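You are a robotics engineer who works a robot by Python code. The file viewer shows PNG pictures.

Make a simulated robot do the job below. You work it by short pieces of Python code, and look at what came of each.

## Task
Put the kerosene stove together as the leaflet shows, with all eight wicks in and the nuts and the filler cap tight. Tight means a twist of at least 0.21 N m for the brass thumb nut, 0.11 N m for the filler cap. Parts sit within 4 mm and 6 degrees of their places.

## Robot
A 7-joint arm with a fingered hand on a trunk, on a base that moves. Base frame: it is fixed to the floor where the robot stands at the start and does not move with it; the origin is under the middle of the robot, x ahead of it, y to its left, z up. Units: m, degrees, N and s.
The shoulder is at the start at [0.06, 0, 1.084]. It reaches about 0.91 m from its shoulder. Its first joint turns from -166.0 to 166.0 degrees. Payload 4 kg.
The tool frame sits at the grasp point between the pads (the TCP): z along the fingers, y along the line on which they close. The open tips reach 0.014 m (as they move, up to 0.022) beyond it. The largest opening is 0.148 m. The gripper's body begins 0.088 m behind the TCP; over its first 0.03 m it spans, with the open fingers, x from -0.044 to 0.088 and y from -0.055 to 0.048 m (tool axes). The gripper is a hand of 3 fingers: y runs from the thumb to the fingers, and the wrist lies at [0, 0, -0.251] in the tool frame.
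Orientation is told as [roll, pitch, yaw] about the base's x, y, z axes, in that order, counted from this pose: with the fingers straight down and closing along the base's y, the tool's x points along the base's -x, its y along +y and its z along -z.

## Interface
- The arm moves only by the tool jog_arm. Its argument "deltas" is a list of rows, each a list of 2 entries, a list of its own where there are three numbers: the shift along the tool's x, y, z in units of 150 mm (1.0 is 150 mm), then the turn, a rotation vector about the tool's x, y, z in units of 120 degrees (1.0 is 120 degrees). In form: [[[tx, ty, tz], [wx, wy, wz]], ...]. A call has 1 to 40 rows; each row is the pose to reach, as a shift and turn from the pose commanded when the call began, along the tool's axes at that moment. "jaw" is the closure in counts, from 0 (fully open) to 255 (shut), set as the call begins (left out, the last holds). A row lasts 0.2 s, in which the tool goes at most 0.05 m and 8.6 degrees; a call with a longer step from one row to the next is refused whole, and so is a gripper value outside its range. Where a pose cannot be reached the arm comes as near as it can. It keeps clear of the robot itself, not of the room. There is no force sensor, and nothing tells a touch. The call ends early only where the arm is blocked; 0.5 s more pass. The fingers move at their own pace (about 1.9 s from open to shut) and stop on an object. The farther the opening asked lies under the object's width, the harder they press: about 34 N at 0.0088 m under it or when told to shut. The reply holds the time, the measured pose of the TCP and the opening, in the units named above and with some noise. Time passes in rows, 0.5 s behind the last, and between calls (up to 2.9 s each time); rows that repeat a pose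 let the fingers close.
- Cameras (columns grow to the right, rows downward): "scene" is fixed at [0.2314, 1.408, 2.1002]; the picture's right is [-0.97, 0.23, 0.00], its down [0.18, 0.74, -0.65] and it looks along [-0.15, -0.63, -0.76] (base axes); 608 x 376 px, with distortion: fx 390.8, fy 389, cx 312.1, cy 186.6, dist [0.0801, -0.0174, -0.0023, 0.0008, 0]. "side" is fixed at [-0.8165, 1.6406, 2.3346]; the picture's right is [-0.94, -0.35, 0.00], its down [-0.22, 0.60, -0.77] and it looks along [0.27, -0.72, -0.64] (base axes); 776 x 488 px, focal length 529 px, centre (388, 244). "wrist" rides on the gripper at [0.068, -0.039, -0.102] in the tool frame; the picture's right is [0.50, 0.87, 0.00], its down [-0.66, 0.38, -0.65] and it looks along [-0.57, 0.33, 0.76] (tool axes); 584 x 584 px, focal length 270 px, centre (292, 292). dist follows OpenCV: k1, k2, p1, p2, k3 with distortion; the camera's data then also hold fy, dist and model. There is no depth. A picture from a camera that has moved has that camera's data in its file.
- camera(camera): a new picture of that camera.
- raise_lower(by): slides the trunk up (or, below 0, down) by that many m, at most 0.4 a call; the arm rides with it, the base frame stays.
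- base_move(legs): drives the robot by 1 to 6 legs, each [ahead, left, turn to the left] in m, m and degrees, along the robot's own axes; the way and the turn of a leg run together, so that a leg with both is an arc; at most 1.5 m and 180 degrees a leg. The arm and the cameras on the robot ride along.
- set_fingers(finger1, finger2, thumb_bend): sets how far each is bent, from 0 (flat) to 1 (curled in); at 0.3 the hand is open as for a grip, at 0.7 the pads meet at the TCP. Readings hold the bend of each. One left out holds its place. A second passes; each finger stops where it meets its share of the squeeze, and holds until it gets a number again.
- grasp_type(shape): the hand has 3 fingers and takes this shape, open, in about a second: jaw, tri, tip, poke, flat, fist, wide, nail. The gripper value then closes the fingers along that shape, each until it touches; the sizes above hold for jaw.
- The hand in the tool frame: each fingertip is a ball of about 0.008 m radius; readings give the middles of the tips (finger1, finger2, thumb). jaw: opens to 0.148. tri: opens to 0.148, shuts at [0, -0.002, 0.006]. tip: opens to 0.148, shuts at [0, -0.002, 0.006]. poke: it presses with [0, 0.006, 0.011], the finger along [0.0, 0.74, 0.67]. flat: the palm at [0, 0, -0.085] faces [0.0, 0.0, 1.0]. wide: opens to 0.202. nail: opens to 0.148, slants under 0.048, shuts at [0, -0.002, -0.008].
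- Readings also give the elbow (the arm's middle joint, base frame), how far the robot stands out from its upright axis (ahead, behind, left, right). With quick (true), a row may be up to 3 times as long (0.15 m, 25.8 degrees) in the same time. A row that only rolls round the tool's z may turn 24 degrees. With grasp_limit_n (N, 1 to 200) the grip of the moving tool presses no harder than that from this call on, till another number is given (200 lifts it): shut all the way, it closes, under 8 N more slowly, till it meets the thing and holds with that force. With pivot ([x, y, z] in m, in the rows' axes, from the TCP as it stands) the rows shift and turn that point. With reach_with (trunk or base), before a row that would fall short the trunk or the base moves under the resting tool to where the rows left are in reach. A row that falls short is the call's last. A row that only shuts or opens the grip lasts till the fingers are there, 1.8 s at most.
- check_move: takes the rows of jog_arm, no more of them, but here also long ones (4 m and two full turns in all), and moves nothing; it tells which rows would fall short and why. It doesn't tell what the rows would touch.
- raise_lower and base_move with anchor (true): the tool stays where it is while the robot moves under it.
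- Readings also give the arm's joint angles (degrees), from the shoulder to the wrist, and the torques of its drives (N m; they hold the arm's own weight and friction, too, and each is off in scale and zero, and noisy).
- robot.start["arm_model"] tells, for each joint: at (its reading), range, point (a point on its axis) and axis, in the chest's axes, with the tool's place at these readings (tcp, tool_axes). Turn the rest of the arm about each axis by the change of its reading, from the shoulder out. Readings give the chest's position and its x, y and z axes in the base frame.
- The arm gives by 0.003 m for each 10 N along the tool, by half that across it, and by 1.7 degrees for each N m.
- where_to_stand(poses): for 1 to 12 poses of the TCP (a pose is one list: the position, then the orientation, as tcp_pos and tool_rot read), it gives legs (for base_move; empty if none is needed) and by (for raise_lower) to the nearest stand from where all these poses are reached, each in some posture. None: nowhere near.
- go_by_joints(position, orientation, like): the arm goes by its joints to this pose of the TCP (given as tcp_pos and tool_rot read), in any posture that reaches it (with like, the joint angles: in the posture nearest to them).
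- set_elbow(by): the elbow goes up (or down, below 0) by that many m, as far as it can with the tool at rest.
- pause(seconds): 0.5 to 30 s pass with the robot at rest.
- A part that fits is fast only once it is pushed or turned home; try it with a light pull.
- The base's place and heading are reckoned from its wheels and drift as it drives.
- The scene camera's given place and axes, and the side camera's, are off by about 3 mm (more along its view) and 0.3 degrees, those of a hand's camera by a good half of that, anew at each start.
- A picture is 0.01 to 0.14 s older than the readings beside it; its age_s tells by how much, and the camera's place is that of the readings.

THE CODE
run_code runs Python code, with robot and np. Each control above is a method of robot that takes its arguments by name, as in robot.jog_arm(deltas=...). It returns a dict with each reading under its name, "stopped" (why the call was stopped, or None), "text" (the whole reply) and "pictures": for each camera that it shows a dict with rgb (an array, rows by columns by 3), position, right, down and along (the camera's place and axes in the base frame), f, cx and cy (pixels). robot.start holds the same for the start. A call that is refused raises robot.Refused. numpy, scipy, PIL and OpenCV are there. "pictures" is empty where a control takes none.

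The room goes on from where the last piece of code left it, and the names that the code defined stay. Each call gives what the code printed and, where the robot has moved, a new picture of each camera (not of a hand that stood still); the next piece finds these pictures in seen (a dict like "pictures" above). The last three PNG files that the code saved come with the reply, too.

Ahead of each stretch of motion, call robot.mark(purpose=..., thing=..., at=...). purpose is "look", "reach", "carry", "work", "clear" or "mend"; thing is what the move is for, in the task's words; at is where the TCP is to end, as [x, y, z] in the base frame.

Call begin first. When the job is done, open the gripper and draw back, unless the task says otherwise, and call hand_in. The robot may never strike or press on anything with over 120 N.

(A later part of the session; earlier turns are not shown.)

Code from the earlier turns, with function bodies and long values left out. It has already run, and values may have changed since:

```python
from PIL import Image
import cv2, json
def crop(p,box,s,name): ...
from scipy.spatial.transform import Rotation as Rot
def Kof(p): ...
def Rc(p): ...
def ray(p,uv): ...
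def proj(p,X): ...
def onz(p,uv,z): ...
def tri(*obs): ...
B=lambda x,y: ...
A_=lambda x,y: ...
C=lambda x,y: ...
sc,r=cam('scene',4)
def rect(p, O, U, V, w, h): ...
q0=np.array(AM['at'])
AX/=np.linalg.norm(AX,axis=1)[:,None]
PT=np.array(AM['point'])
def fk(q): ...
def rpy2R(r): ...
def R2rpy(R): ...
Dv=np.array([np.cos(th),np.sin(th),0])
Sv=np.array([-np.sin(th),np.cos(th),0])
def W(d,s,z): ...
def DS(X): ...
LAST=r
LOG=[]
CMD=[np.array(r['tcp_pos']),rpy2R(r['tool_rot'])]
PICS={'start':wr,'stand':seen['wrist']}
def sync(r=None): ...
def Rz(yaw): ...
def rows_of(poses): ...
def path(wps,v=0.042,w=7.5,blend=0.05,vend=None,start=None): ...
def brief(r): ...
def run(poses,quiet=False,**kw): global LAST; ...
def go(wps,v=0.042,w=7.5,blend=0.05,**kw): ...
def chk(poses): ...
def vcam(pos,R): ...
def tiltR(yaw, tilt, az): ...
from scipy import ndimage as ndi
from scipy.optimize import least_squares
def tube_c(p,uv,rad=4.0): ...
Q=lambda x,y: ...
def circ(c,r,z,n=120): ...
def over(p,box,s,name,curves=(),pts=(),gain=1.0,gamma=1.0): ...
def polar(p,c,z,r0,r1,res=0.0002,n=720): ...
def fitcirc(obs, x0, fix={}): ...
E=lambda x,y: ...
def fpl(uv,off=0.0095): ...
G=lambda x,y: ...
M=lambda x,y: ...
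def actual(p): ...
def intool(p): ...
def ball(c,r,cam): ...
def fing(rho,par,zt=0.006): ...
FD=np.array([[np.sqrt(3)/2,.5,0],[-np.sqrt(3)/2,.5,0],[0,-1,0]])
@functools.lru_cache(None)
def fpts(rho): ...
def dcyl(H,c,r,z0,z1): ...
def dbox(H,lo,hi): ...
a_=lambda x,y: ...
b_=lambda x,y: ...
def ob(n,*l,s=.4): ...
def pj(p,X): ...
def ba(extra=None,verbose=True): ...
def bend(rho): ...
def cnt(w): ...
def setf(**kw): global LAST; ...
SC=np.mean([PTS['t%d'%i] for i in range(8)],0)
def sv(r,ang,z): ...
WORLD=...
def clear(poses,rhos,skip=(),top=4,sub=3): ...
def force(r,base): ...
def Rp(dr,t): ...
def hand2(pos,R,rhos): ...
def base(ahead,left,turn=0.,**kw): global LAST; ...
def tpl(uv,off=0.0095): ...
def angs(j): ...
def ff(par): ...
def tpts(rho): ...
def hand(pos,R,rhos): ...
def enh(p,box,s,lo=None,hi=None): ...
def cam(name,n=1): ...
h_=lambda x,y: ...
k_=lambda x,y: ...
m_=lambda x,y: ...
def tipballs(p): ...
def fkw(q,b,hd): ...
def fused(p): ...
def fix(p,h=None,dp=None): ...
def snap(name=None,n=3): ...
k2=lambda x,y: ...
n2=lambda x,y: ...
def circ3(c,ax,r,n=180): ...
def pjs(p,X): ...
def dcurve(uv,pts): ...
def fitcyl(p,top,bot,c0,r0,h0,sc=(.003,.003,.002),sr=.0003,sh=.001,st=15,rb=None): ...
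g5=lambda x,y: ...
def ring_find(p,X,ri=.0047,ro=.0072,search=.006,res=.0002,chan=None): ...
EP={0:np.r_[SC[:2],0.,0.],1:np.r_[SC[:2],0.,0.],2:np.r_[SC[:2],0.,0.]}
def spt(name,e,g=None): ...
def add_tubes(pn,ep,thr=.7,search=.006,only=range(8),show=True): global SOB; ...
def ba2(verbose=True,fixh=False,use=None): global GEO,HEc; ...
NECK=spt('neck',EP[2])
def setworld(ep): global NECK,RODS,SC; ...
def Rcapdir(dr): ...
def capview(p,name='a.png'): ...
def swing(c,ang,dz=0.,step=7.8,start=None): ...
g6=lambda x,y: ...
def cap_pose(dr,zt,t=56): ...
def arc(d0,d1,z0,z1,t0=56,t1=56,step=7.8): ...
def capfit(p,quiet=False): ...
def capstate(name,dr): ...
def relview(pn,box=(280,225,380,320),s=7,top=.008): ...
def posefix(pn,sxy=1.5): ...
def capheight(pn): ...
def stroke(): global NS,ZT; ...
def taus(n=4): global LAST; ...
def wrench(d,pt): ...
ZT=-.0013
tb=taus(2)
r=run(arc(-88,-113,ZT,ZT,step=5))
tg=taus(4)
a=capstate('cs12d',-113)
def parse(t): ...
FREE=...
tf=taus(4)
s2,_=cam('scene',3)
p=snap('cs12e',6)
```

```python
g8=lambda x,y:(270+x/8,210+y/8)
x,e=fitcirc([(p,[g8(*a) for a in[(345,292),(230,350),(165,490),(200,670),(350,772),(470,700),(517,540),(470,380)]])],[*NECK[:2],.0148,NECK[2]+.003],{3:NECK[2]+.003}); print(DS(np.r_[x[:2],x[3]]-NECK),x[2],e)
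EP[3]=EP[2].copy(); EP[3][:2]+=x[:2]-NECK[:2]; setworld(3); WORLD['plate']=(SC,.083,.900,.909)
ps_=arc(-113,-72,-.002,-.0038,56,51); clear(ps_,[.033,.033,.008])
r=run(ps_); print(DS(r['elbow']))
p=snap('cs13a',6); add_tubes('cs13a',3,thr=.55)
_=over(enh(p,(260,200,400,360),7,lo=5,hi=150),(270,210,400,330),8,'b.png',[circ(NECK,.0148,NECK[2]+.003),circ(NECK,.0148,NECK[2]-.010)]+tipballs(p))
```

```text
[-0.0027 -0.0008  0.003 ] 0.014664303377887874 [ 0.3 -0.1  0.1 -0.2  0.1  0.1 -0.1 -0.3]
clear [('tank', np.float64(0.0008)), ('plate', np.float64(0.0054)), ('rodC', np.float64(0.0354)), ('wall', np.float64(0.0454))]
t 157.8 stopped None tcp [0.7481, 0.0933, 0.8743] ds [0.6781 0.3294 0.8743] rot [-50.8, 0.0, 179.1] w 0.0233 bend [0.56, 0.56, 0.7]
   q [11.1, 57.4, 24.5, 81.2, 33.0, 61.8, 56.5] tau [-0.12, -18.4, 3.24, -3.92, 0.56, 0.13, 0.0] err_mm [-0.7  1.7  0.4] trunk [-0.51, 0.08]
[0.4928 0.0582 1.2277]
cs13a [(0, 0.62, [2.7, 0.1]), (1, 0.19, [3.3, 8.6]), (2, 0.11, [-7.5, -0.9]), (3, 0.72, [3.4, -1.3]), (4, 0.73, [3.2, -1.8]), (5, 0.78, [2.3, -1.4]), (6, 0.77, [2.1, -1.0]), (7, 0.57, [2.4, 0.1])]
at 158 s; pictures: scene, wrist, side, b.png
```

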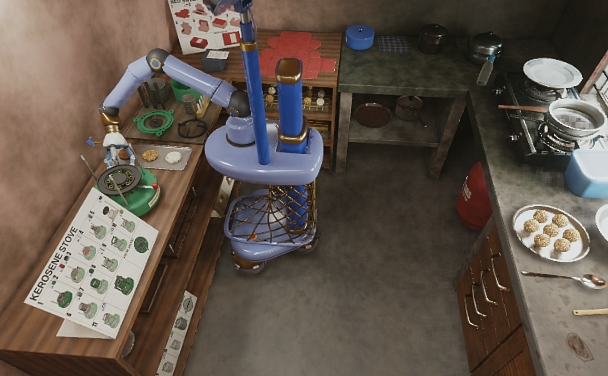

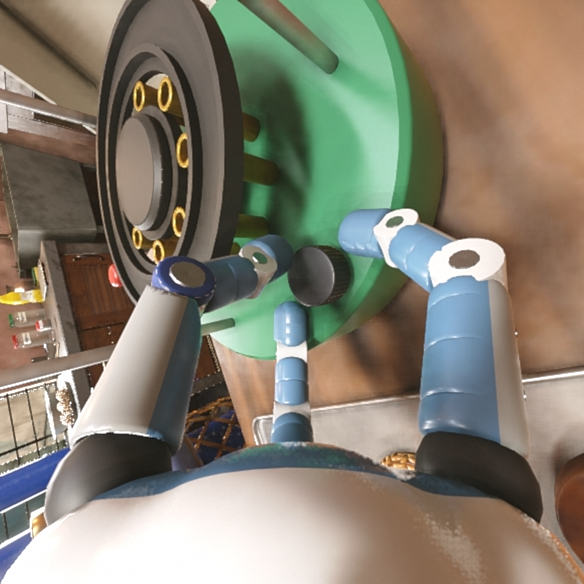

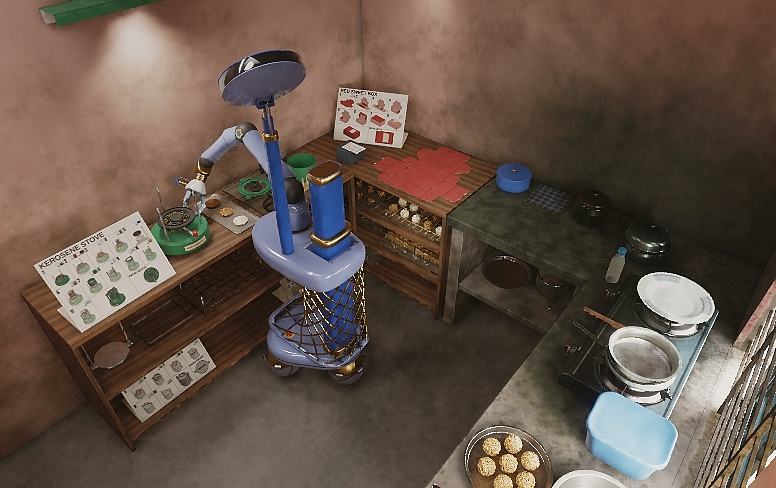

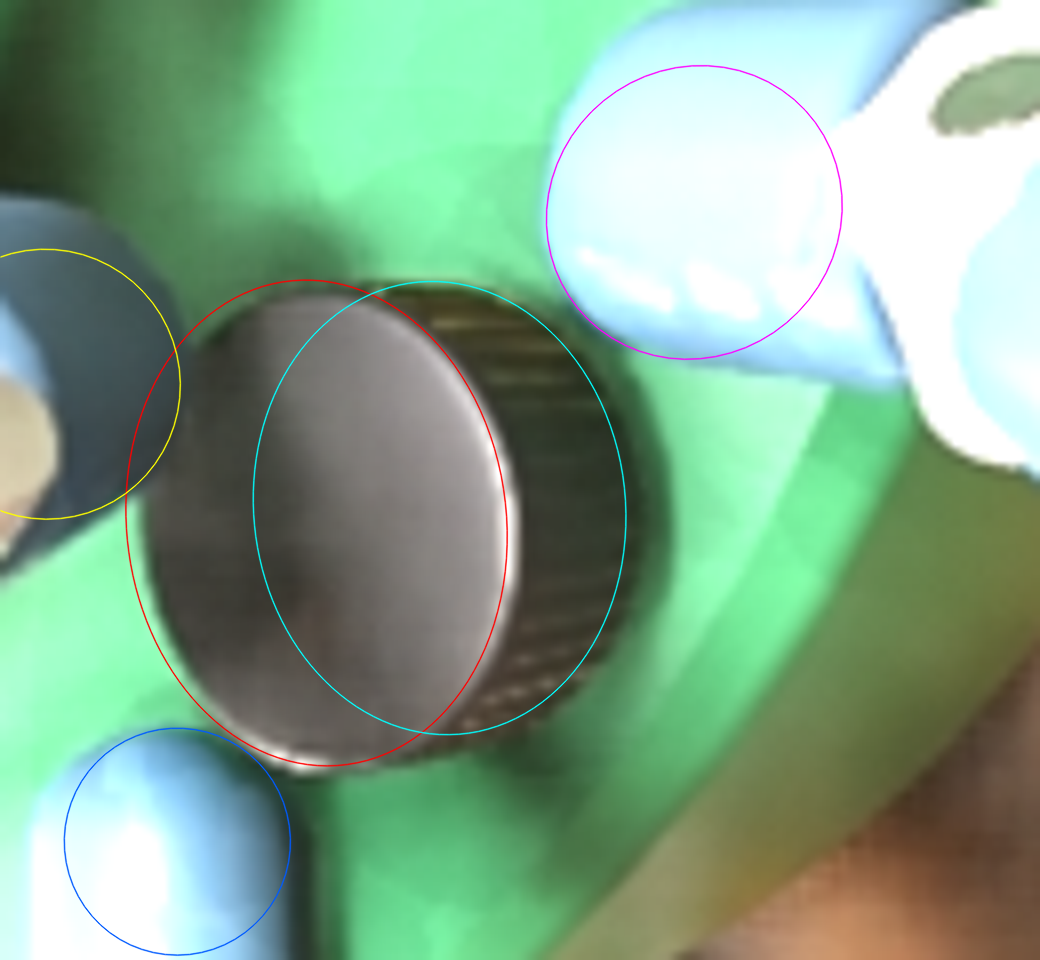

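```python
GD=[(np.array(PICS[k]['q']),np.array(PICS[k]['tau']),1.) for k in PICS if 'tau' in PICS[k] and ((k.endswith('a') and k.startswith('cs')) or k in('cap2','cap5','neck1','neck2','neck3'))]
GD+=[(np.array(q_),np.array(t_),w_) for q_,t_,w_ in[([-3.5,-25.2,-55.3,112.1,-20.6,83.4,-136.6],[-0.07,1.92,2.88,-6.09,-0.03,-0.05,-0.02],2),
([-3.7,21.7,-60.9,94.8,19.5,75.1,-120.8],[0.26,-9.63,-2.36,-5.92,-0.07,-0.03,-0.02],1),([-67.8,9.7,-36.4,100.9,6.2,71.4,-40.4],[0.35,-9.43,-0.66,-5.92,0.09,-0.1,-0.06],1),
([-94.1,47.2,-25.5,58.6,-10.0,65.6,11.2],[0.22,-19.34,-2.0,-6.06,-0.37,-0.22,-0.06],1),([-65.1,32.6,-30.8,71.4,16.1,80.4,25.3],[0.41,-15.5,-1.53,-6.06,0.13,-0.1,-0.05],1),
([8.6,33.4,-49.5,117.7,35.7,45.2,-80.3],[-0.35,-12.35,-2.85,-4.21,0.07,-0.04,-0.01],1),([30.8,34.7,-29.7,126.2,62.9,30.5,-112.7],[0.27,-12.91,-1.41,-2.93,0.17,-0.01,-0.04],1),
([-63.0,22.1,-11.1,117.7,-11.0,33.3,61.5],[-0.08,-12.95,-0.1,-4.71,-0.06,-0.24,-0.01],1),([-62.8,19.8,-10.9,117.0,-11.0,36.2,60.9],[-0.15,-12.31,-0.2,-5.04,-0.03,-0.26,-0.06],1),
([37.4,68.6,-21.6,57.8,71.2,85.0,51.9],[-0.42,-21.63,-1.37,-4.98,0.61,0.36,-0.05],1),
([14.5,42.3,32.6,128.9,159.3,34.2,-18.5],[0.017,-13.617,3.147,-2.8,-0.147,0.773,-0.027],3),([35.0,56.8,50.1,115.1,77.1,14.1,29.6],[-0.035,-14.55,5.708,-2.508,0.11,0.692,-0.035],3)]]
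def greg(q):
    R=np.eye(3);t=np.zeros(3);pts=[];axs=[];Rs=[]
    for i in range(7):
        pts.append(R@PT[i]+t);axs.append(R@AX[i]); Ri=Rot.from_rotvec(AX[i]*np.radians(q[i]-q0[i])).as_matrix(); t=R@(PT[i]-Ri@PT[i])+t; R=R@Ri; Rs.append(R)
    Y=np.zeros((7,21))
    for j in range(7):
        for k in range(j,7): Y[j,3*k:3*k+3]=np.cross(Rs[k].T,[0,0,9.81])@axs[j]
    return Y
SG=np.array([.35,.4,.3,.22,.06,.07,.025])
def gfit():
    global GP
    Ys=[greg(q_) for q_,_,_ in GD]
    def f(x): return np.r_[np.concatenate([((Y@x[:21])*(1+x[21:28])+x[28:]-t_)/SG*w_ for Y,(_,t_,w_) in zip(Ys,GD)]),x[:21]/3,x[21:28]/.06,x[28:]/(SG*2)]
    s=least_squares(f,np.zeros(35),loss='soft_l1'); GP=s.x
    print('gravity res',np.array([grav(q_)-t_ for q_,t_,_ in GD]).std(0).round(3),'scale',GP[21:28].round(2),'zero',GP[28:].round(2))
def grav(q): return (greg(q)@GP[:21])*(1+GP[21:28])+GP[28:]
gfit()
def wr(tau,pt,q=None,off=0):
    q=np.array(LAST['joint angles'] if q is None else q); d=(np.array(tau)-grav(q)-off)/(1+GP[21:28])
    t,R,pts,ax=fk(q); Rb=np.array(LAST['chest axes']).T; pl=Rb.T@(pt-np.array(LAST['chest position']))
    J=np.c_[np.cross(ax,pl-pts),ax[:,2]]; w=1/np.array([.3,.5,.35,.3,.12,.12,.015]); x=np.linalg.lstsq(J*w[:,None],d*w,rcond=None)[0]; return DS(Rb@x[:3]).round(1),round(float(-x[3]),3)
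print('at -88:',wr([1.79,-18.653,3.467,-4.82,0.657,0.463,0.027],NECK,[19.5,55.3,30.4,95.0,45.5,47.2,52.0]))
print('at -113:',wr(tg,NECK,[35.0,56.8,50.1,115.1,77.1,14.1,29.6]))
print('closing:',wr(tb,NECK,[9.0,65.3,24.8,67.0,29.0,76.3,54.9]))
print('now',wr(LAST['joint torques'],NECK))
```

```text
gravity res [0.338 0.293 0.159 0.218 0.051 0.067 0.03 ] scale [-0.    0.   -0.02  0.01  0.02  0.   -0.  ] zero [-0.02  0.11  0.24 -0.    0.03 -0.07 -0.02]
at -88: (array([ 0.2, -3.5,  3.1]), 0.106)
at -113: (array([-2.5, -5.7,  3. ]), 0.063)
closing: (array([-2.6,  3.9,  1.2]), -0.007)
now (array([ 0.1,  0.4, -1.5]), 0.054)
at 158 s; pictures: none, as the robot has not moved
```

```python
e=np.cos(np.radians(-72))*Dv+np.sin(np.radians(-72))*Sv
r=run([(CMD[0]+e*.004,CMD[1])])
off0=taus(2)-grav(np.array(LAST['joint angles'])); off0[:4]*=.5; print(off0)
setf(finger1=.70,finger2=.70)
t_=taus(2); print(wr(t_,NECK,off=off0))
```

```text
t 158.5 stopped None tcp [0.7485, 0.0888, 0.8751] ds [0.6799 0.3253 0.8751] rot [-51.0, 0.0, 179.0] w 0.0236 bend [0.56, 0.56, 0.7]
   q [11.4, 57.5, 24.4, 80.9, 33.0, 62.2, 56.3] tau [0.05, -17.14, 2.04, -4.29, -0.03, 0.1, 0.0] err_mm [-0.2  1.2  1.2] trunk [-0.51, 0.08]
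tau [  0.485 -17.605   2.09   -3.855   0.015   0.03    0.015] sd [0.045 0.205 0.    0.075 0.015 0.01  0.005]
[ 0.2509  0.5052 -0.6895  0.3121 -0.6291 -0.346   0.046 ]
None bend [0.6, 0.6, 0.7] tips [[0.0214, 0.0119, 0.0094], [-0.0213, 0.0121, 0.0078], [0.0002, -0.0085, 0.0059]] w 0.0146
tau [ -2.26  -18.19    4.82   -3.385   0.965   0.915  -0.04 ] sd [0.02  0.13  0.02  0.075 0.035 0.025 0.01 ]
(array([-1.9,  4.2,  2.3]), -0.085)
at 162 s; pictures: scene, wrist, side
```

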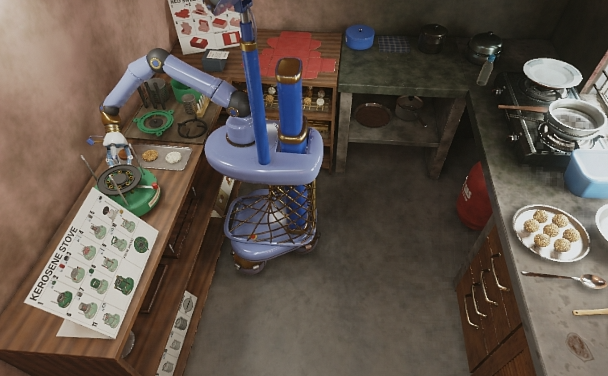

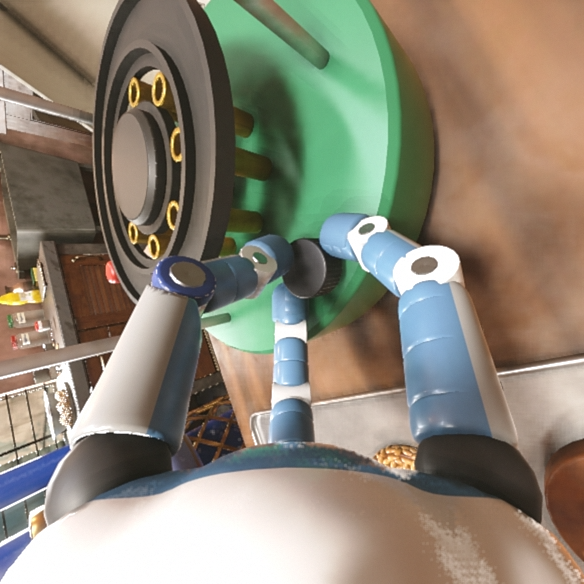

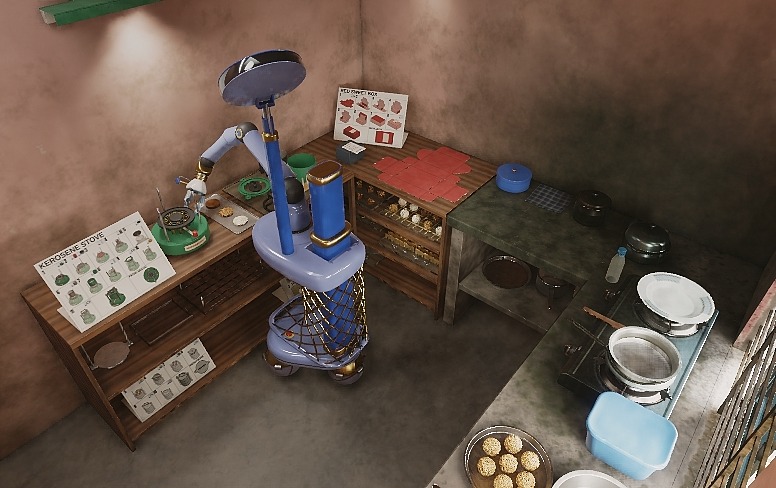

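```python
print(wr(t_,NECK))
def twist(ang,shift=np.zeros(3),n=3):
    c=CMD[0]+CMD[1]@np.mean(np.array(LAST['fingertips'])[:2],0)
    ps_=swing(c,ang,step=4); ps_=[(a+shift*(i+1)/len(ps_),b) for i,(a,b) in enumerate(ps_)]
    r=run(ps_,quiet=True); t_=taus(n); print('wrench',wr(t_,c),'tips',LAST['fingertips'][:2],'err',np.round((np.array(LAST['tcp_pos'])-CMD[0])*1000,1)); return t_
t_=twist(-10)
```

```text
(array([-2. ,  3.4, -0.2]), -0.023)
tau [ -1.297 -17.363   4.443  -3.32    0.64    0.913  -0.013] sd [0.068 0.031 0.084 0.11  0.008 0.021 0.005]
wrench (array([-1.8,  1.7,  0.1]), -0.001) tips [[0.022, 0.0113, 0.0103], [-0.0186, 0.0107, 0.0097]] err [-1.  -0.5 -0.2]
at 164 s; pictures: scene, wrist, side
```

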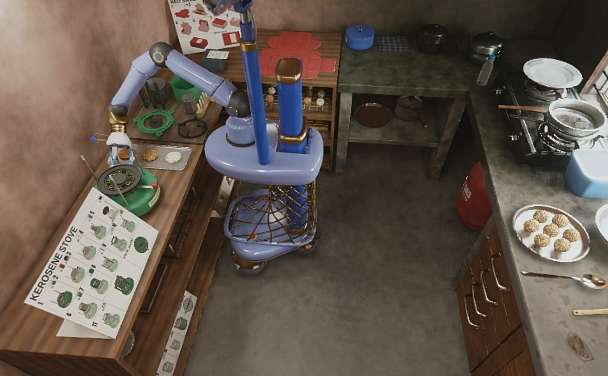

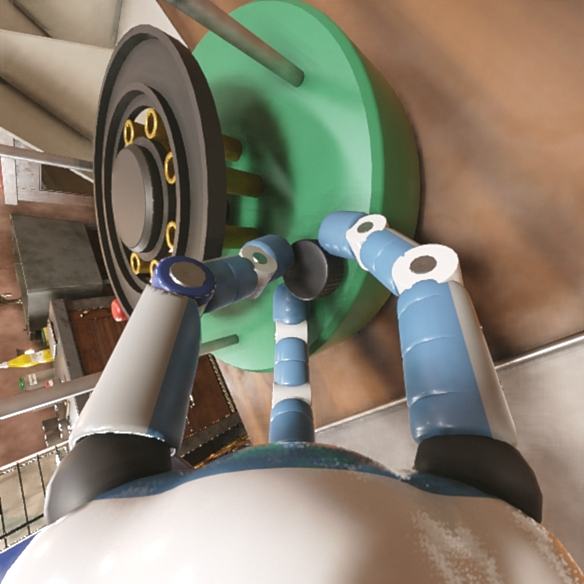

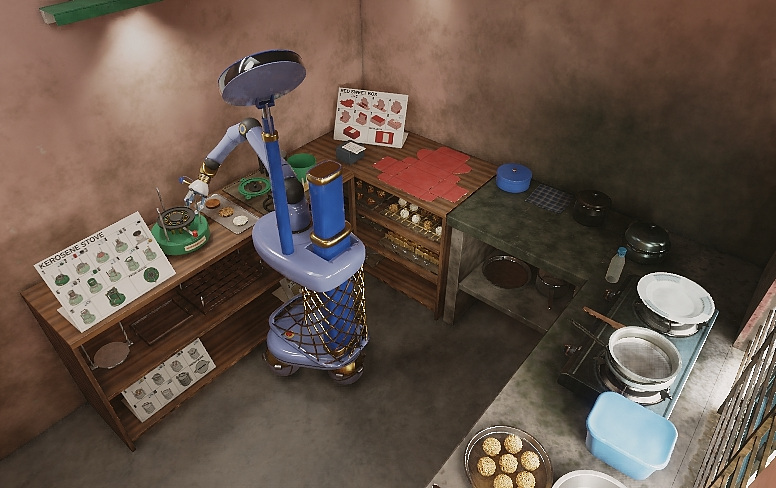

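```python
def capfit(p,c0):
    """fit the cap's top centre (z fixed) to the bright near edge and the far silhouette"""
    g=p['rgbf']; lum=g.mean(2); grn=g[...,1]-g[...,0]; a0=np.arctan2(*(p['position']-c0)[1::-1])
    an=a0+np.radians(np.linspace(-50,75,26)); 
    def sc(x):
        v=0
        for rr,sg in((.0136,1),(.0158,-1)):
            uv=pjs(p,np.stack([c0[0]+x[0]+rr*np.cos(an),c0[1]+x[1]+rr*np.sin(an),np.full(26,c0[2])],1))-.5; v+=sg*ndi.map_coordinates(lum,[uv[:,1],uv[:,0]],order=1).mean()
        return v
    gs=np.arange(-.005,.005,.0002); S=np.array([[sc((a,b)) for b in gs] for a in gs]); i,j=np.unravel_index(S.argmax(),S.shape); return c0+np.array([gs[i],gs[j],0])
def unwrap(p,c,a0,span=60,r=.0148):
    a=a0+np.radians(np.arange(-span,span,.25)); z=c[2]-np.arange(0,.014,.0001)
    X=np.stack([c[0]+r*np.cos(a)[None]+0*z[:,None],c[1]+r*np.sin(a)[None]+0*z[:,None],z[:,None]+0*a[None]],-1)
    uv=(pjs(p,X.reshape(-1,3))-.5).reshape(len(z),len(a),2).astype(np.float32); return cv2.remap(p['rgbf'],uv[...,0],uv[...,1],cv2.INTER_CUBIC)
ims=[];CT=NECK+np.array([0,0,.0025])
for k in range(3):
    if k: t_=twist(-3,n=1)
    p=snap('rib%d'%k,10); c=capfit(p,CT); a0=np.arctan2(*(p['position']-c)[1::-1]); u=unwrap(p,c,a0); print(DS(c-NECK),np.degrees(a0))
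    ims.append(np.clip((u-25)*3.5,0,255).astype(np.uint8))
Image.fromarray(np.vstack(ims)).resize((1440,840)).save('a.png')
```

```text
[ 0.0001 -0.0016  0.0025] -50.796267080283265
tau [ -0.67 -16.85   4.14  -3.44   0.51   0.88   0.  ] sd [0. 0. 0. 0. 0. 0. 0.]
wrench (array([-1.8,  0.7,  0.4]), 0.022) tips [[0.0223, 0.0096, 0.0106], [-0.0186, 0.0107, 0.0097]] err [-1.3  1.   0.4]
[-0.0001 -0.0009  0.0025] -53.6670525373095
tau [ -0.66 -16.81   4.12  -3.52   0.48   0.97  -0.03] sd [0. 0. 0. 0. 0. 0. 0.]
wrench (array([-1.8,  0.4,  1. ]), -0.025) tips [[0.0223, 0.0096, 0.0106], [-0.0186, 0.0107, 0.0097]] err [-1.   1.4  0.9]
[-0.0002 -0.0011  0.0025] -56.43379237176219
at 167 s; pictures: scene, wrist, side, a.png
```

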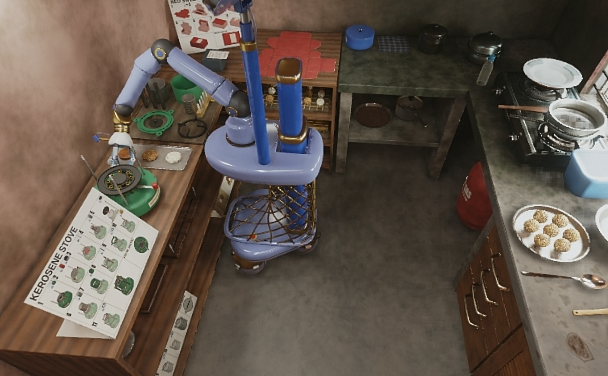

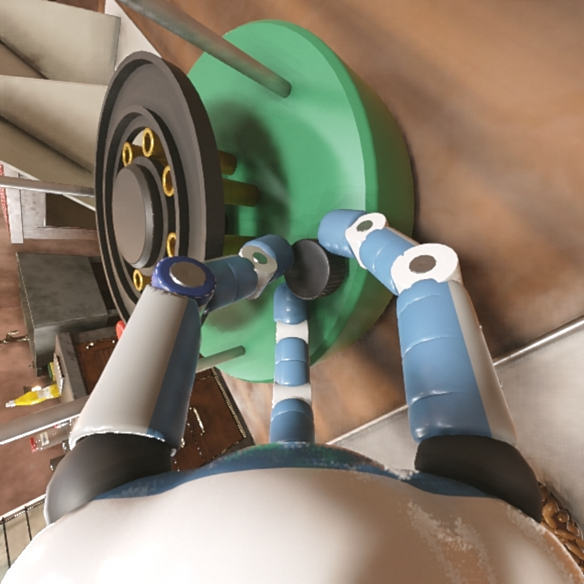

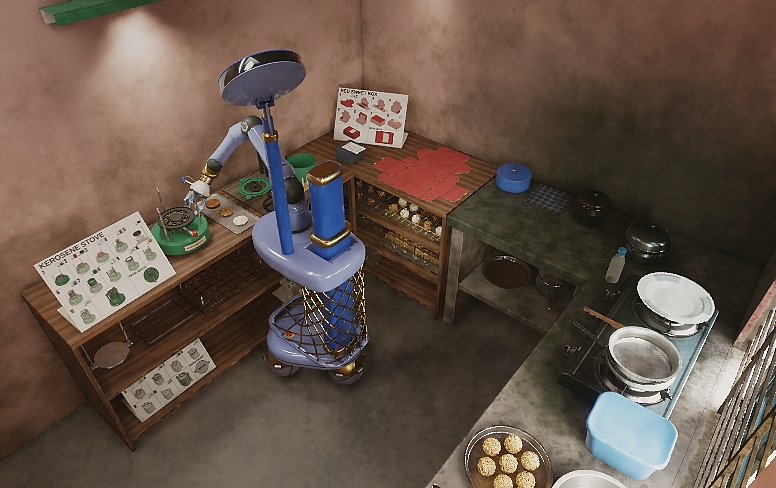

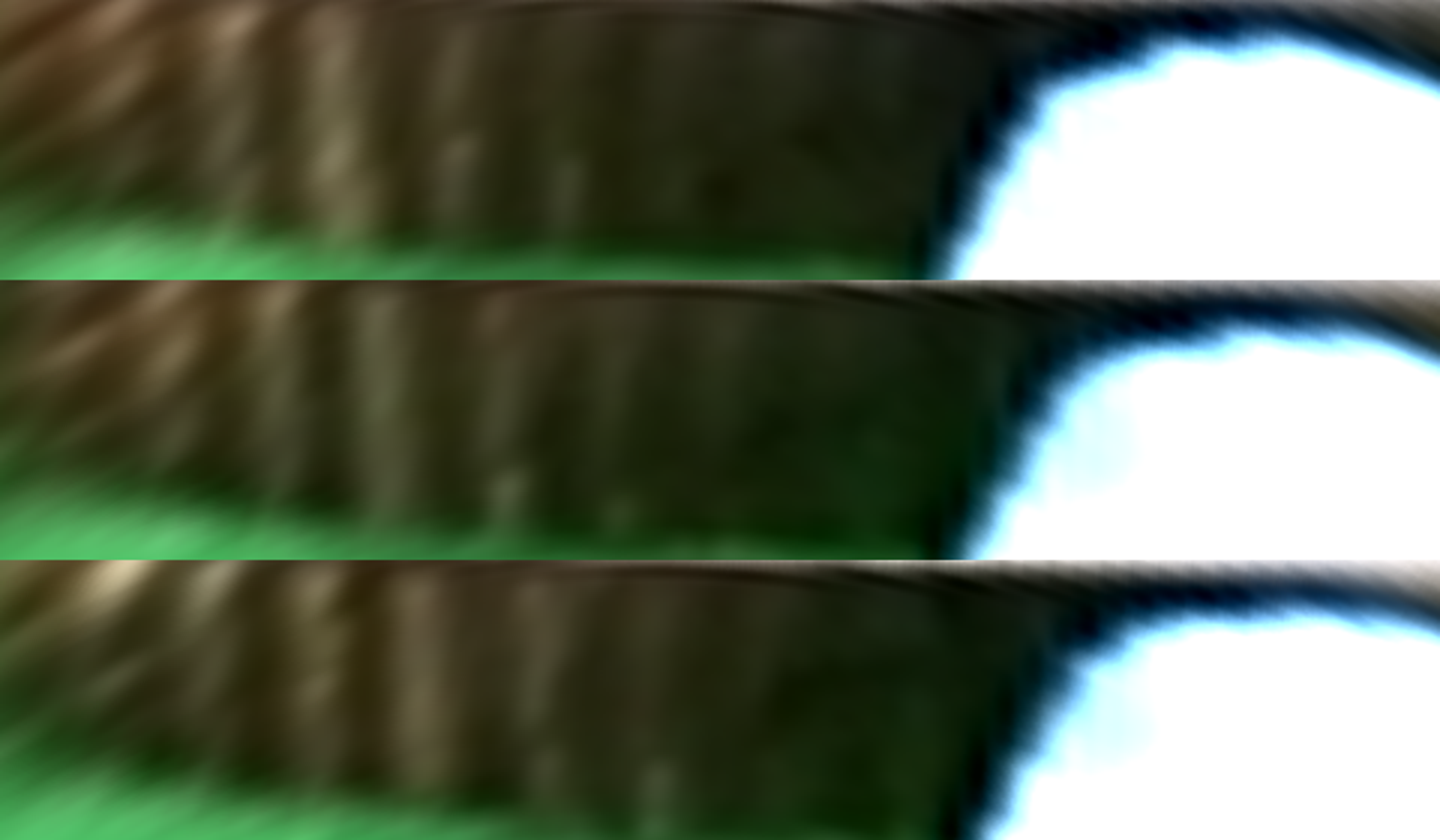

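```python
def wr6(d,pt,q=None,sg=np.array([.06,.1,.07,.06,.015,.015,.008])):
    q=np.array(LAST['joint angles'] if q is None else q); d=np.array(d)/(1+GP[21:28])
    t,R,pts,ax=fk(q); Rb=np.array(LAST['chest axes']).T; pl=Rb.T@(pt-np.array(LAST['chest position']))
    J=np.c_[np.cross(ax,pl-pts),ax]; w=1/np.hypot(sg,.02*np.abs(d)); A=J*w[:,None]; A=np.vstack([A,np.c_[np.zeros((3,3)),np.diag([1/.2,1/.2,1/1.])]]); x=np.linalg.lstsq(A,np.r_[d*w,0,0,0],rcond=None)[0]; sd=np.sqrt(np.diag(np.linalg.inv(A.T@A)))
    print('F',DS(Rb@x[:3]).round(1),'M',DS(Rb@x[3:]).round(3),'sdM',sd[3:].round(3),'res',(A@x-np.r_[d*w,0,0,0])[:7].round(1)); return x
_=wr6([2.0033,-1.2133,-1.4142,-1.25,0.5067,0.3892,-0.0033],NECK+W(.002,.001,-.002),[14.5,42.3,32.6,128.9,159.3,34.2,-18.5])
_=wr6([2.3125,-0.9175,-1.1825,-0.15,0.01,-0.29,0.04],NECK+W(0,0,-.002),[35.0,56.8,50.1,115.1,77.1,14.1,29.6])
p=fix(PICS['rib2'])
for t in LAST['fingertips']:
    X=p['tcp']+p['R']@np.array(t); d=X-c; print(DS(d),np.hypot(*d[:2]).round(4),np.degrees(np.arctan2(*DS(d)[1::-1])).round(1))
for pn in('cs11c','cs12c','cs12d'):
    p=fix(PICS[pn]); c_=capfit(p,CT); print(pn,[(np.hypot(*d[:2]).round(4),d[2].round(4),np.degrees(np.arctan2(*DS(d)[1::-1])).round(1)) for d in [p['tcp']+p['R']@np.array(t)-c_ for t in p['tips'][:2]]])
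```

```text
F [ 1.5 -3.1  1.9] M [-0.116  0.104 -0.11 ] sdM [0.054 0.051 0.055] res [-0.4 -0.1 -0.6  0.1 -0.2  0.1  0.1]
F [-2.3 -5.7  2.6] M [ 0.113 -0.034 -0.053] sdM [0.051 0.078 0.088] res [-0.3 -0.4 -0.2 -0.  -0.   0.   0. ]
[ 0.0212  0.0036 -0.005 ] 0.0215 9.8
[-0.0196  0.0006 -0.0054] 0.0196 178.2
[-0.0012  0.0105  0.012 ] 0.0106 96.7
cs11c [(np.float64(0.0203), np.float64(0.0018), np.float64(-39.8)), (np.float64(0.0198), np.float64(-0.004), np.float64(133.4))]
cs12c [(np.float64(0.0202), np.float64(-0.0026), np.float64(25.4)), (np.float64(0.02), np.float64(-0.0021), np.float64(164.4))]
cs12d [(np.float64(0.0202), np.float64(-0.0001), np.float64(10.5)), (np.float64(0.0196), np.float64(0.0002), np.float64(128.9))]
at 167 s; pictures: none, as the robot has not moved
```

```python
c0=CMD[0]+CMD[1]@np.mean(np.array(LAST['fingertips'])[:2],0)
r=run(swing(c0,-16,dz=-.0008,step=7)); print(r['fingertips'])
tg=taus(4); p=snap('rib3',10); c=capfit(p,CT); a0=np.arctan2(*(p['position']-c)[1::-1]); print(DS(c-NECK),np.degrees(a0))
print([(np.hypot(*d[:2]).round(4),d[2].round(4),np.degrees(np.arctan2(*DS(d)[1::-1])).round(1)) for d in [p['tcp']+p['R']@np.array(t)-c for t in p['tips'][:2]]])
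_=wr6(tg-grav(np.array(LAST['joint angles'])),c-np.array([0,0,.005]))
u=unwrap(p,c,a0); Image.fromarray(np.vstack([ims[-1],np.clip((u-25)*3.5,0,255).astype(np.uint8)])).resize((1440,560)).save('a.png')
```

```text
t 167.7 stopped None tcp [0.7473, 0.0909, 0.8721] ds [0.6781 0.3269 0.8721] rot [-50.9, 0.1, 147.5] w 0.0143 bend [0.6, 0.62, 0.7]
   q [23.0, 48.9, 35.1, 108.9, 59.8, 27.7, 48.5] tau [0.57, -15.3, 3.6, -2.08, 0.08, 0.45, -0.01] err_mm [-1.2  2.4 -1. ] trunk [-0.51, 0.08]
[[0.0251, 0.0089, 0.0103], [-0.0187, 0.0098, 0.0103], [0.0002, -0.0085, 0.0059]]
tau [  0.348 -15.102   3.352  -2.458   0.06    0.48    0.028] sd [0.053 0.036 0.039 0.024 0.007 0.017 0.013]
[-0.0006 -0.0006  0.0025] -72.02850508722989
[(np.float64(0.0233), np.float64(-0.0061), np.float64(-2.3)), (np.float64(0.0202), np.float64(-0.0073), np.float64(154.5))]
F [-2.4 -1.7 -0.2] M [-0.036 -0.008 -0.074] sdM [0.052 0.058 0.062] res [ 0.4  0.4  0.6 -0.  -0.2 -0.1  0. ]
at 170 s; pictures: scene, wrist, side, a.png
```

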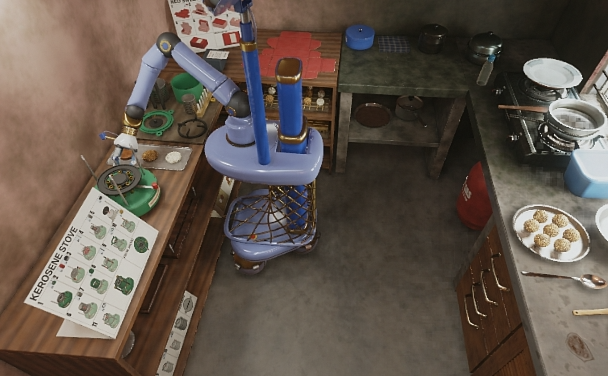

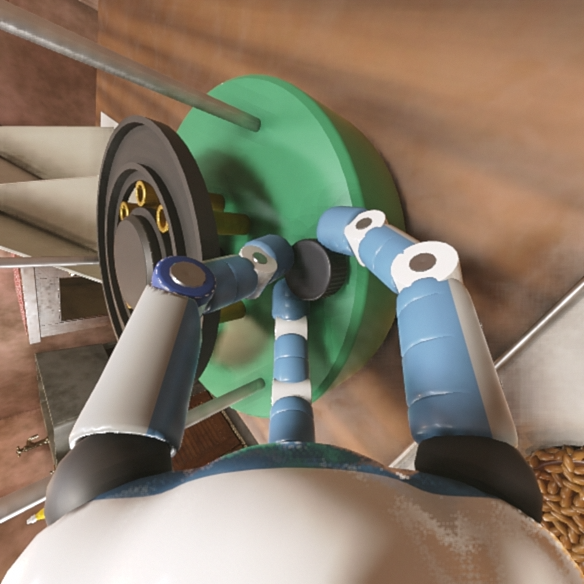

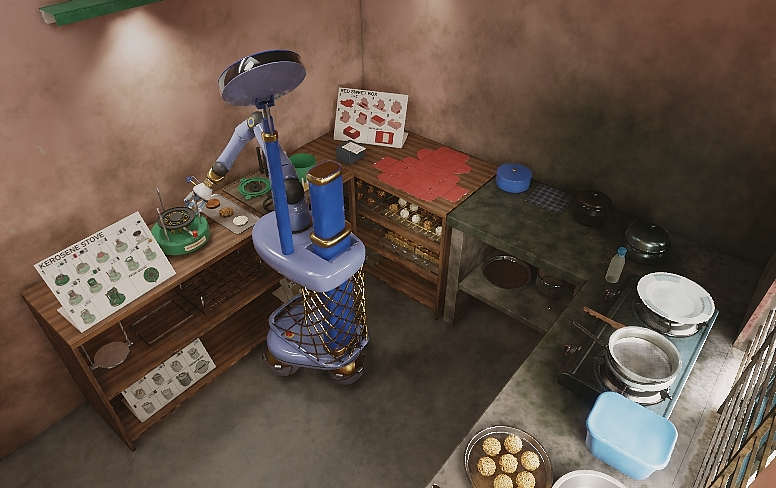

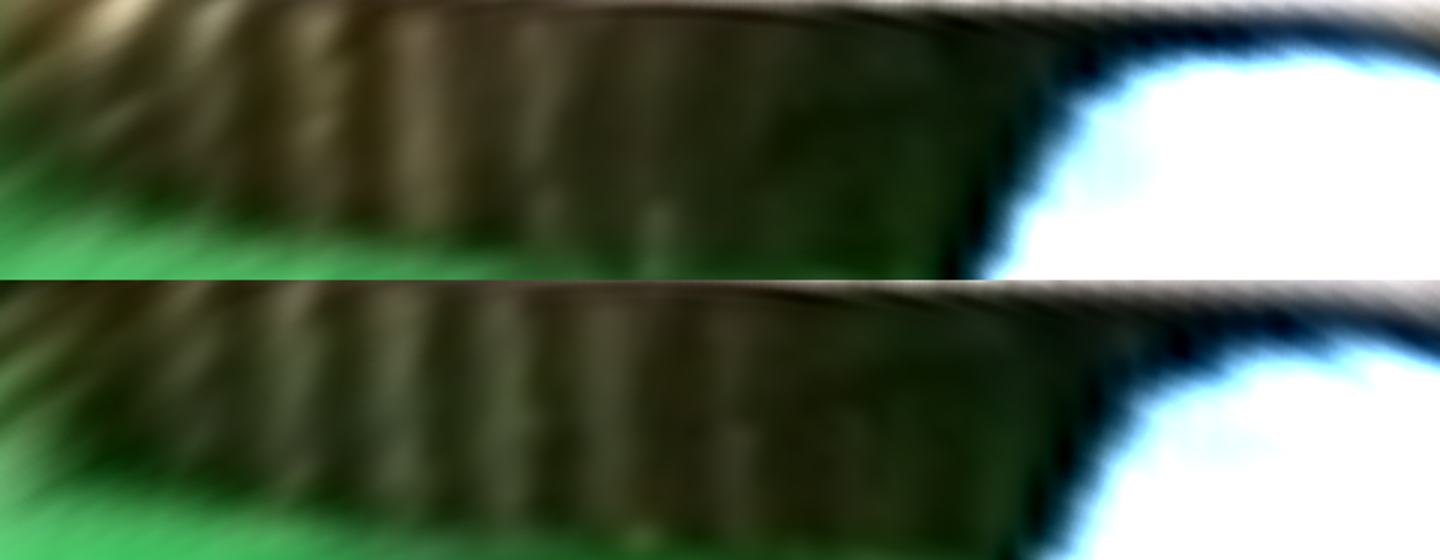

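```python
CAPC=np.r_[(NECK+W(-.0003,-.0009,0))[:2],NECK[2]+.0025]
EP[3]=EP[2].copy(); EP[3][2]=-1.6; EP[3][:2]+=CAPC[:2]-spt('neck',EP[3])[:2]; setworld(3); WORLD['plate']=(SC,.083,.901,.909); WORLD['tank']=(SC,.122,.78,.848)
print(DS(SC))
def pose3(dr,t,off,zc,outer=0):
    az=dr-18.8; yaw=az-{0:150,1:30,2:-90}[outer]; R=tiltR(yaw,t,az+180)
    return np.r_[CAPC[:2],CAPC[2]+zc]+R@FD[outer]*off-R[:,2]*.007,R
for t in(14,18,22):
  for off in(.004,.007,.009):
    rk=.0228; rc=off/2+np.sqrt(rk**2-.75*off**2); row=[]
    for dr in(-35,-42,-50,-62,-74,-82,-88):
        pos,R=pose3(dr,t,off,-.0035); H=hand(pos,R,[rk-off+.002,rc+.002,rc+.002]); row.append('%d:%.0f'%(dr,1000*dcyl(H,*WORLD['plate'])))
    print(t,off,' '.join(row),'tank',round(dcyl(H,*WORLD['tank']),4),'tipz',(H[[26,53,80],2]-CAPC[2]).round(4),'rods',round(min(dcyl(H,*WORLD['rod'+k]) for k in 'AC'),3))
```

```text
[0.6309 0.4151 0.9035]
14 0.004 -35:-11 -42:-6 -50:-0 -62:7 -74:-2 -82:-7 -88:-12 tank 0.0013 tipz [-0.0085 -0.0003 -0.0003] rods 0.04
14 0.007 -35:-9 -42:-3 -50:3 -62:10 -74:1 -82:-5 -88:-9 tank 0.0013 tipz [-0.0085 -0.0009 -0.0009] rods 0.039
14 0.009 -35:-7 -42:-2 -50:4 -62:12 -74:3 -82:-3 -88:-7 tank 0.0013 tipz [-0.0085 -0.0013 -0.0013] rods 0.039
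18 0.004 -35:-8 -42:-3 -50:2 -62:9 -74:1 -82:-5 -88:-9 tank -0.0005 tipz [-0.0102  0.0003  0.0003] rods 0.04
18 0.007 -35:-6 -42:-0 -50:5 -62:12 -74:3 -82:-2 -88:-7 tank -0.0005 tipz [-0.0102 -0.0005 -0.0005] rods 0.039
18 0.009 -35:-4 -42:2 -50:7 -62:14 -74:5 -82:-1 -88:-5 tank -0.0005 tipz [-0.0102 -0.001  -0.001 ] rods 0.039
22 0.004 -35:-5 -42:-0 -50:5 -62:11 -74:3 -82:-2 -88:-7 tank -0.0022 tipz [-0.0119  0.0009  0.0009] rods 0.04
22 0.007 -35:-2 -42:2 -50:8 -62:14 -74:6 -82:0 -88:-4 tank -0.0022 tipz [-0.0119 -0.     -0.    ] rods 0.04
22 0.009 -35:-1 -42:4 -50:10 -62:16 -74:8 -82:2 -88:-2 tank -0.0022 tipz [-0.0119 -0.0007 -0.0007] rods 0.04
at 170 s; pictures: none, as the robot has not moved
```

```python
setf(finger1=.56,finger2=.56); tf=taus(2); _=wr6(tg-tf,c-np.array([0,0,.005])); GD.append((np.array(LAST['joint angles']),tf,2))
g0,R0_=pose3(-46,17,.008,-.004); eo=W(.5,-.866,0)
pre=g0+eo*.022+np.array([0,0,.022])
ps_=path([(CMD[0]+W(0,-.03,.012),CMD[1]),(pre,R0_)],v=.025,w=7,blend=.02); clear(ps_,[.033,.033,.008]); chk(ps_)
r=run(ps_); print(DS(r['elbow']))
setf(finger1=bend(.0195),finger2=bend(.0305),thumb_bend=bend(.0305))
p=snap('c3a',6); add_tubes('c3a',3,thr=.55)
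_=over(enh(p,(260,200,400,360),7,lo=5,hi=170),(220,190,380,350),6.5,'a.png',[circ(CAPC,.0148,CAPC[2]),circ(CAPC,.0148,CAPC[2]-.013),circ(SC,.083,.909)])
```

```text
None bend [0.55, 0.59, 0.7] tips [[0.0304, 0.0131, 0.0101], [-0.0214, 0.0121, 0.0109], [0.0002, -0.0085, 0.0059]] w 0.0229
tau [ -0.07  -13.875   2.97   -2.505  -0.135   0.03   -0.085] sd [0.84  0.275 0.23  0.015 0.025 0.19  0.015]
F [-2.4 -1.5  3.8] M [ 0.    -0.114 -0.285] sdM [0.053 0.057 0.061] res [ 0.9  0.9  1.4 -0.1 -0.5 -0.2  0.2]
clear [('tank', np.float64(0.0017)), ('plate', np.float64(0.0118)), ('wall', np.float64(0.0192)), ('rodC', np.float64(0.0451))]
every row is in reach
fingertips at the last pose, as now bent (base frame): [[0.771, 0.036, 0.87], [0.719, 0.07, 0.887], [0.759, 0.067, 0.884]]
t 174.3 stopped None tcp [0.755, 0.0595, 0.8879] ds [0.6955 0.2996 0.8879] rot [-8.7, -14.4, 146.5] w 0.0232 bend [0.56, 0.56, 0.7]
   q [-15.4, 48.9, -1.3, 72.9, 16.8, 67.5, 112.4] tau [0.16, -18.97, 0.71, -5.68, 0.3, 0.1, 0.03] err_mm [-1.6  1.8 -0.2] trunk [-0.51, 0.08]
[0.46   0.1767 1.2676]
None bend [0.63, 0.57, 0.57] tips [[0.0179, 0.0109, 0.0056], [-0.0284, 0.0161, 0.0059], [-0.0001, -0.032, 0.0059]] w 0.0311
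c3a [(0, 0.12, [-3.2, -7.1]), (1, 0.03, [4.7, 2.5]), (2, 0.23, [-2.0, 0.0]), (4, 0.69, [-1.1, -0.3]), (5, 0.27, [-7.5, 2.0]), (6, 0.29, [-1.0, -1.6]), (7, 0.21, [-1.9, -1.4])]
at 175 s; pictures: scene, wrist, side, a.png
```

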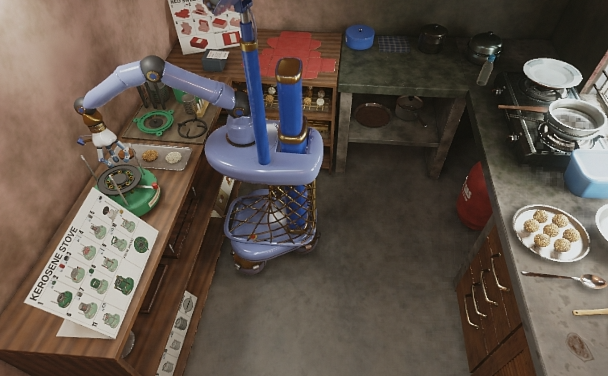

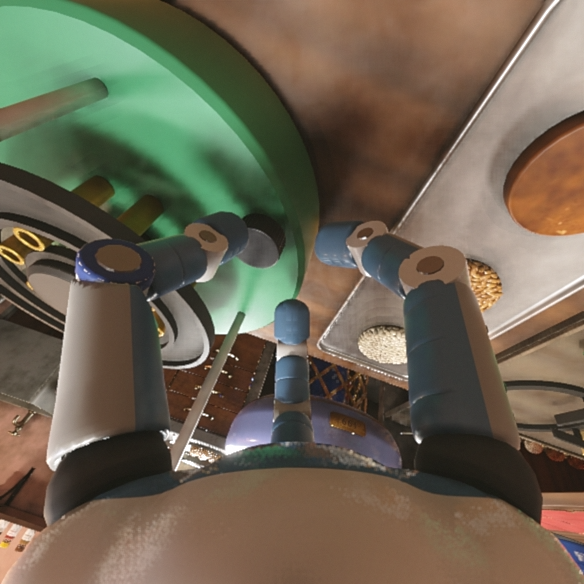

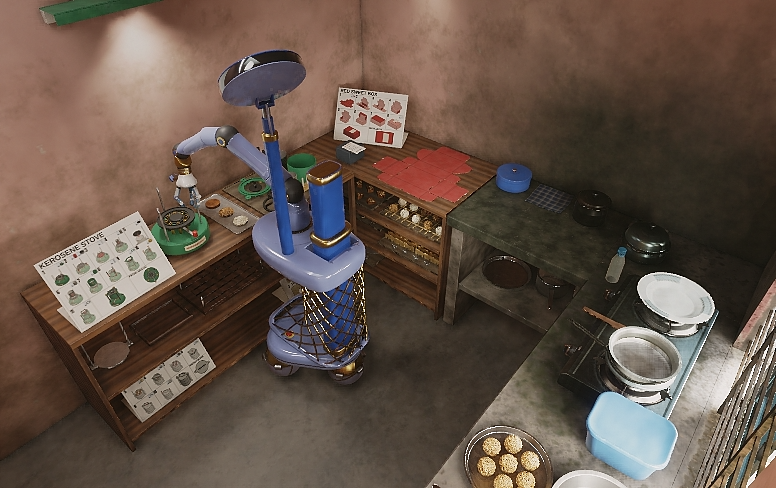

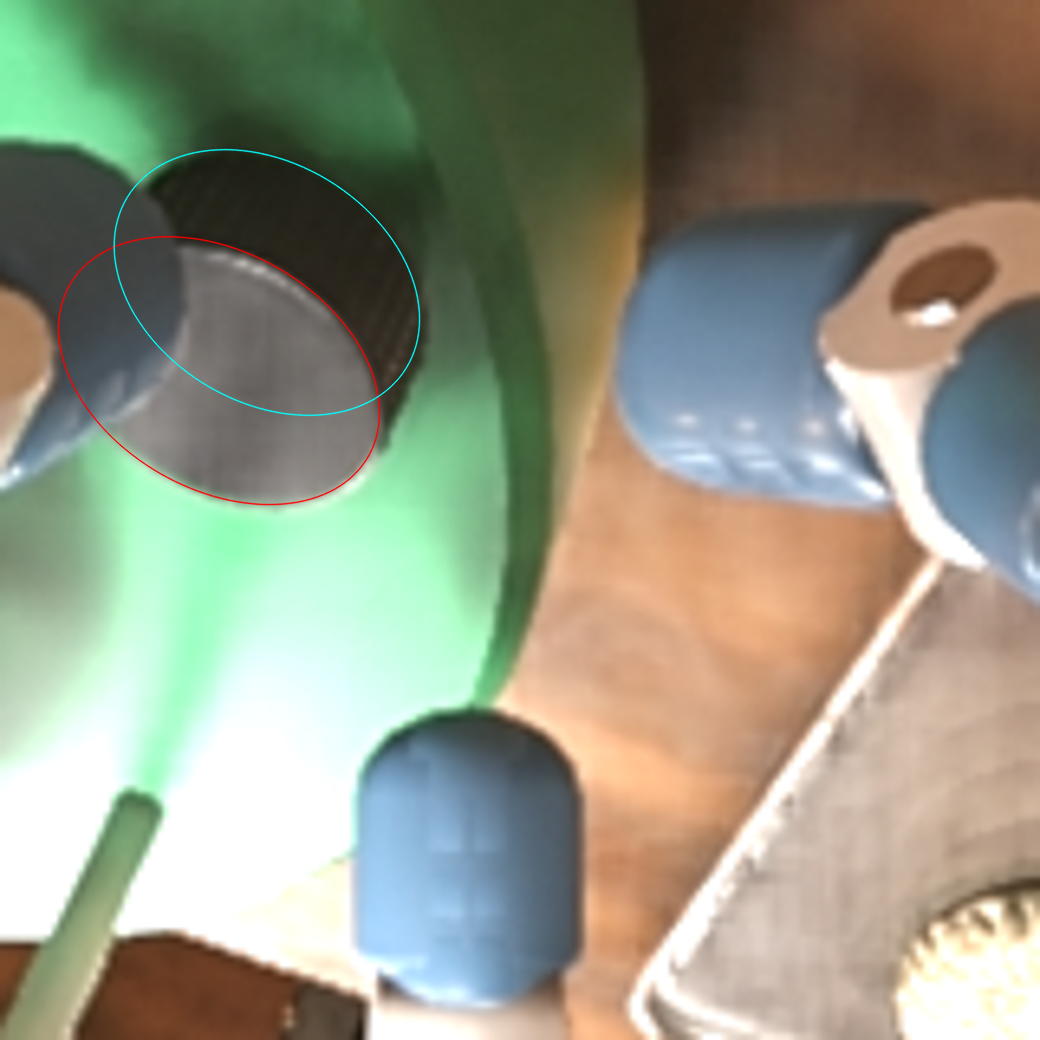

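```python
GD.pop()
def cmderr(names):
    E_=np.array([np.r_[(fix(PICS[k])['tcp']-PICS[k]['cmd'][0])*1000,np.degrees(Rot.from_matrix(fix(PICS[k])['R']@PICS[k]['cmd'][1].T).as_rotvec())] for k in names]); return E_
E_=cmderr(['neck2','neck3']+['cs%da'%i for i in range(2,14)]+['c3a']); print(E_.mean(0).round(2),E_.std(0).round(2))
CMD[0]=CMD[0]+E_.mean(0)[:3]/1000; CMD[1]=Rot.from_rotvec(np.radians(E_.mean(0)[3:])).as_matrix()@CMD[1]
CAPC=CAPC+W(-.0004,-.0003,0)
g0,R0_=pose3(-46,17,.008,-.004)
ps_=path([(g0+eo*.003+np.array([0,0,.014]),R0_),(g0,R0_)],v=.012,blend=.005); clear(ps_,[.0205,.0325,.032])
r=run(ps_); t_=taus(1); _=wr6(t_-grav(np.array(r['joint angles'])),CAPC)
p=snap('c3b',6)
_=over(enh(p,(260,200,400,360),7,lo=5,hi=170),(220,190,380,350),6.5,'a.png',[circ(CAPC,.0148,CAPC[2]),circ(CAPC,.0148,CAPC[2]-.013),circ(SC,.083,.909)]+tipballs(p))
```

```text
[-1.29  0.95  0.32 -0.07 -0.07  0.04] [0.34 0.6  0.69 0.12 0.13 0.13]
clear [('tank', np.float64(0.0016)), ('plate', np.float64(0.0018)), ('wall', np.float64(0.0215)), ('rodA', np.float64(0.0384))]
t 176.7 stopped None tcp [0.7504, 0.0791, 0.8679] ds [0.6849 0.3167 0.8679] rot [-8.6, -14.9, 146.4] w 0.0311 bend [0.63, 0.57, 0.57]
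   q [-17.2, 50.3, -0.9, 74.6, 17.5, 64.6, 113.5] tau [-0.04, -18.61, 0.34, -5.35, 0.31, 0.04, -0.03] err_mm [-1.4 -0.1  1.8] trunk [-0.51, 0.08]
tau [ -0.09 -19.37   0.49  -5.53   0.27   0.11  -0.04] sd [0. 0. 0. 0. 0. 0. 0.]
F [-0.6 -0.1  0.4] M [-0.013 -0.14  -0.02 ] sdM [0.038 0.099 0.03 ] res [-0.2  0.3 -0.4 -0.3  0.1  0.1 -0. ]
at 177 s; pictures: scene, wrist, side, a.png
```

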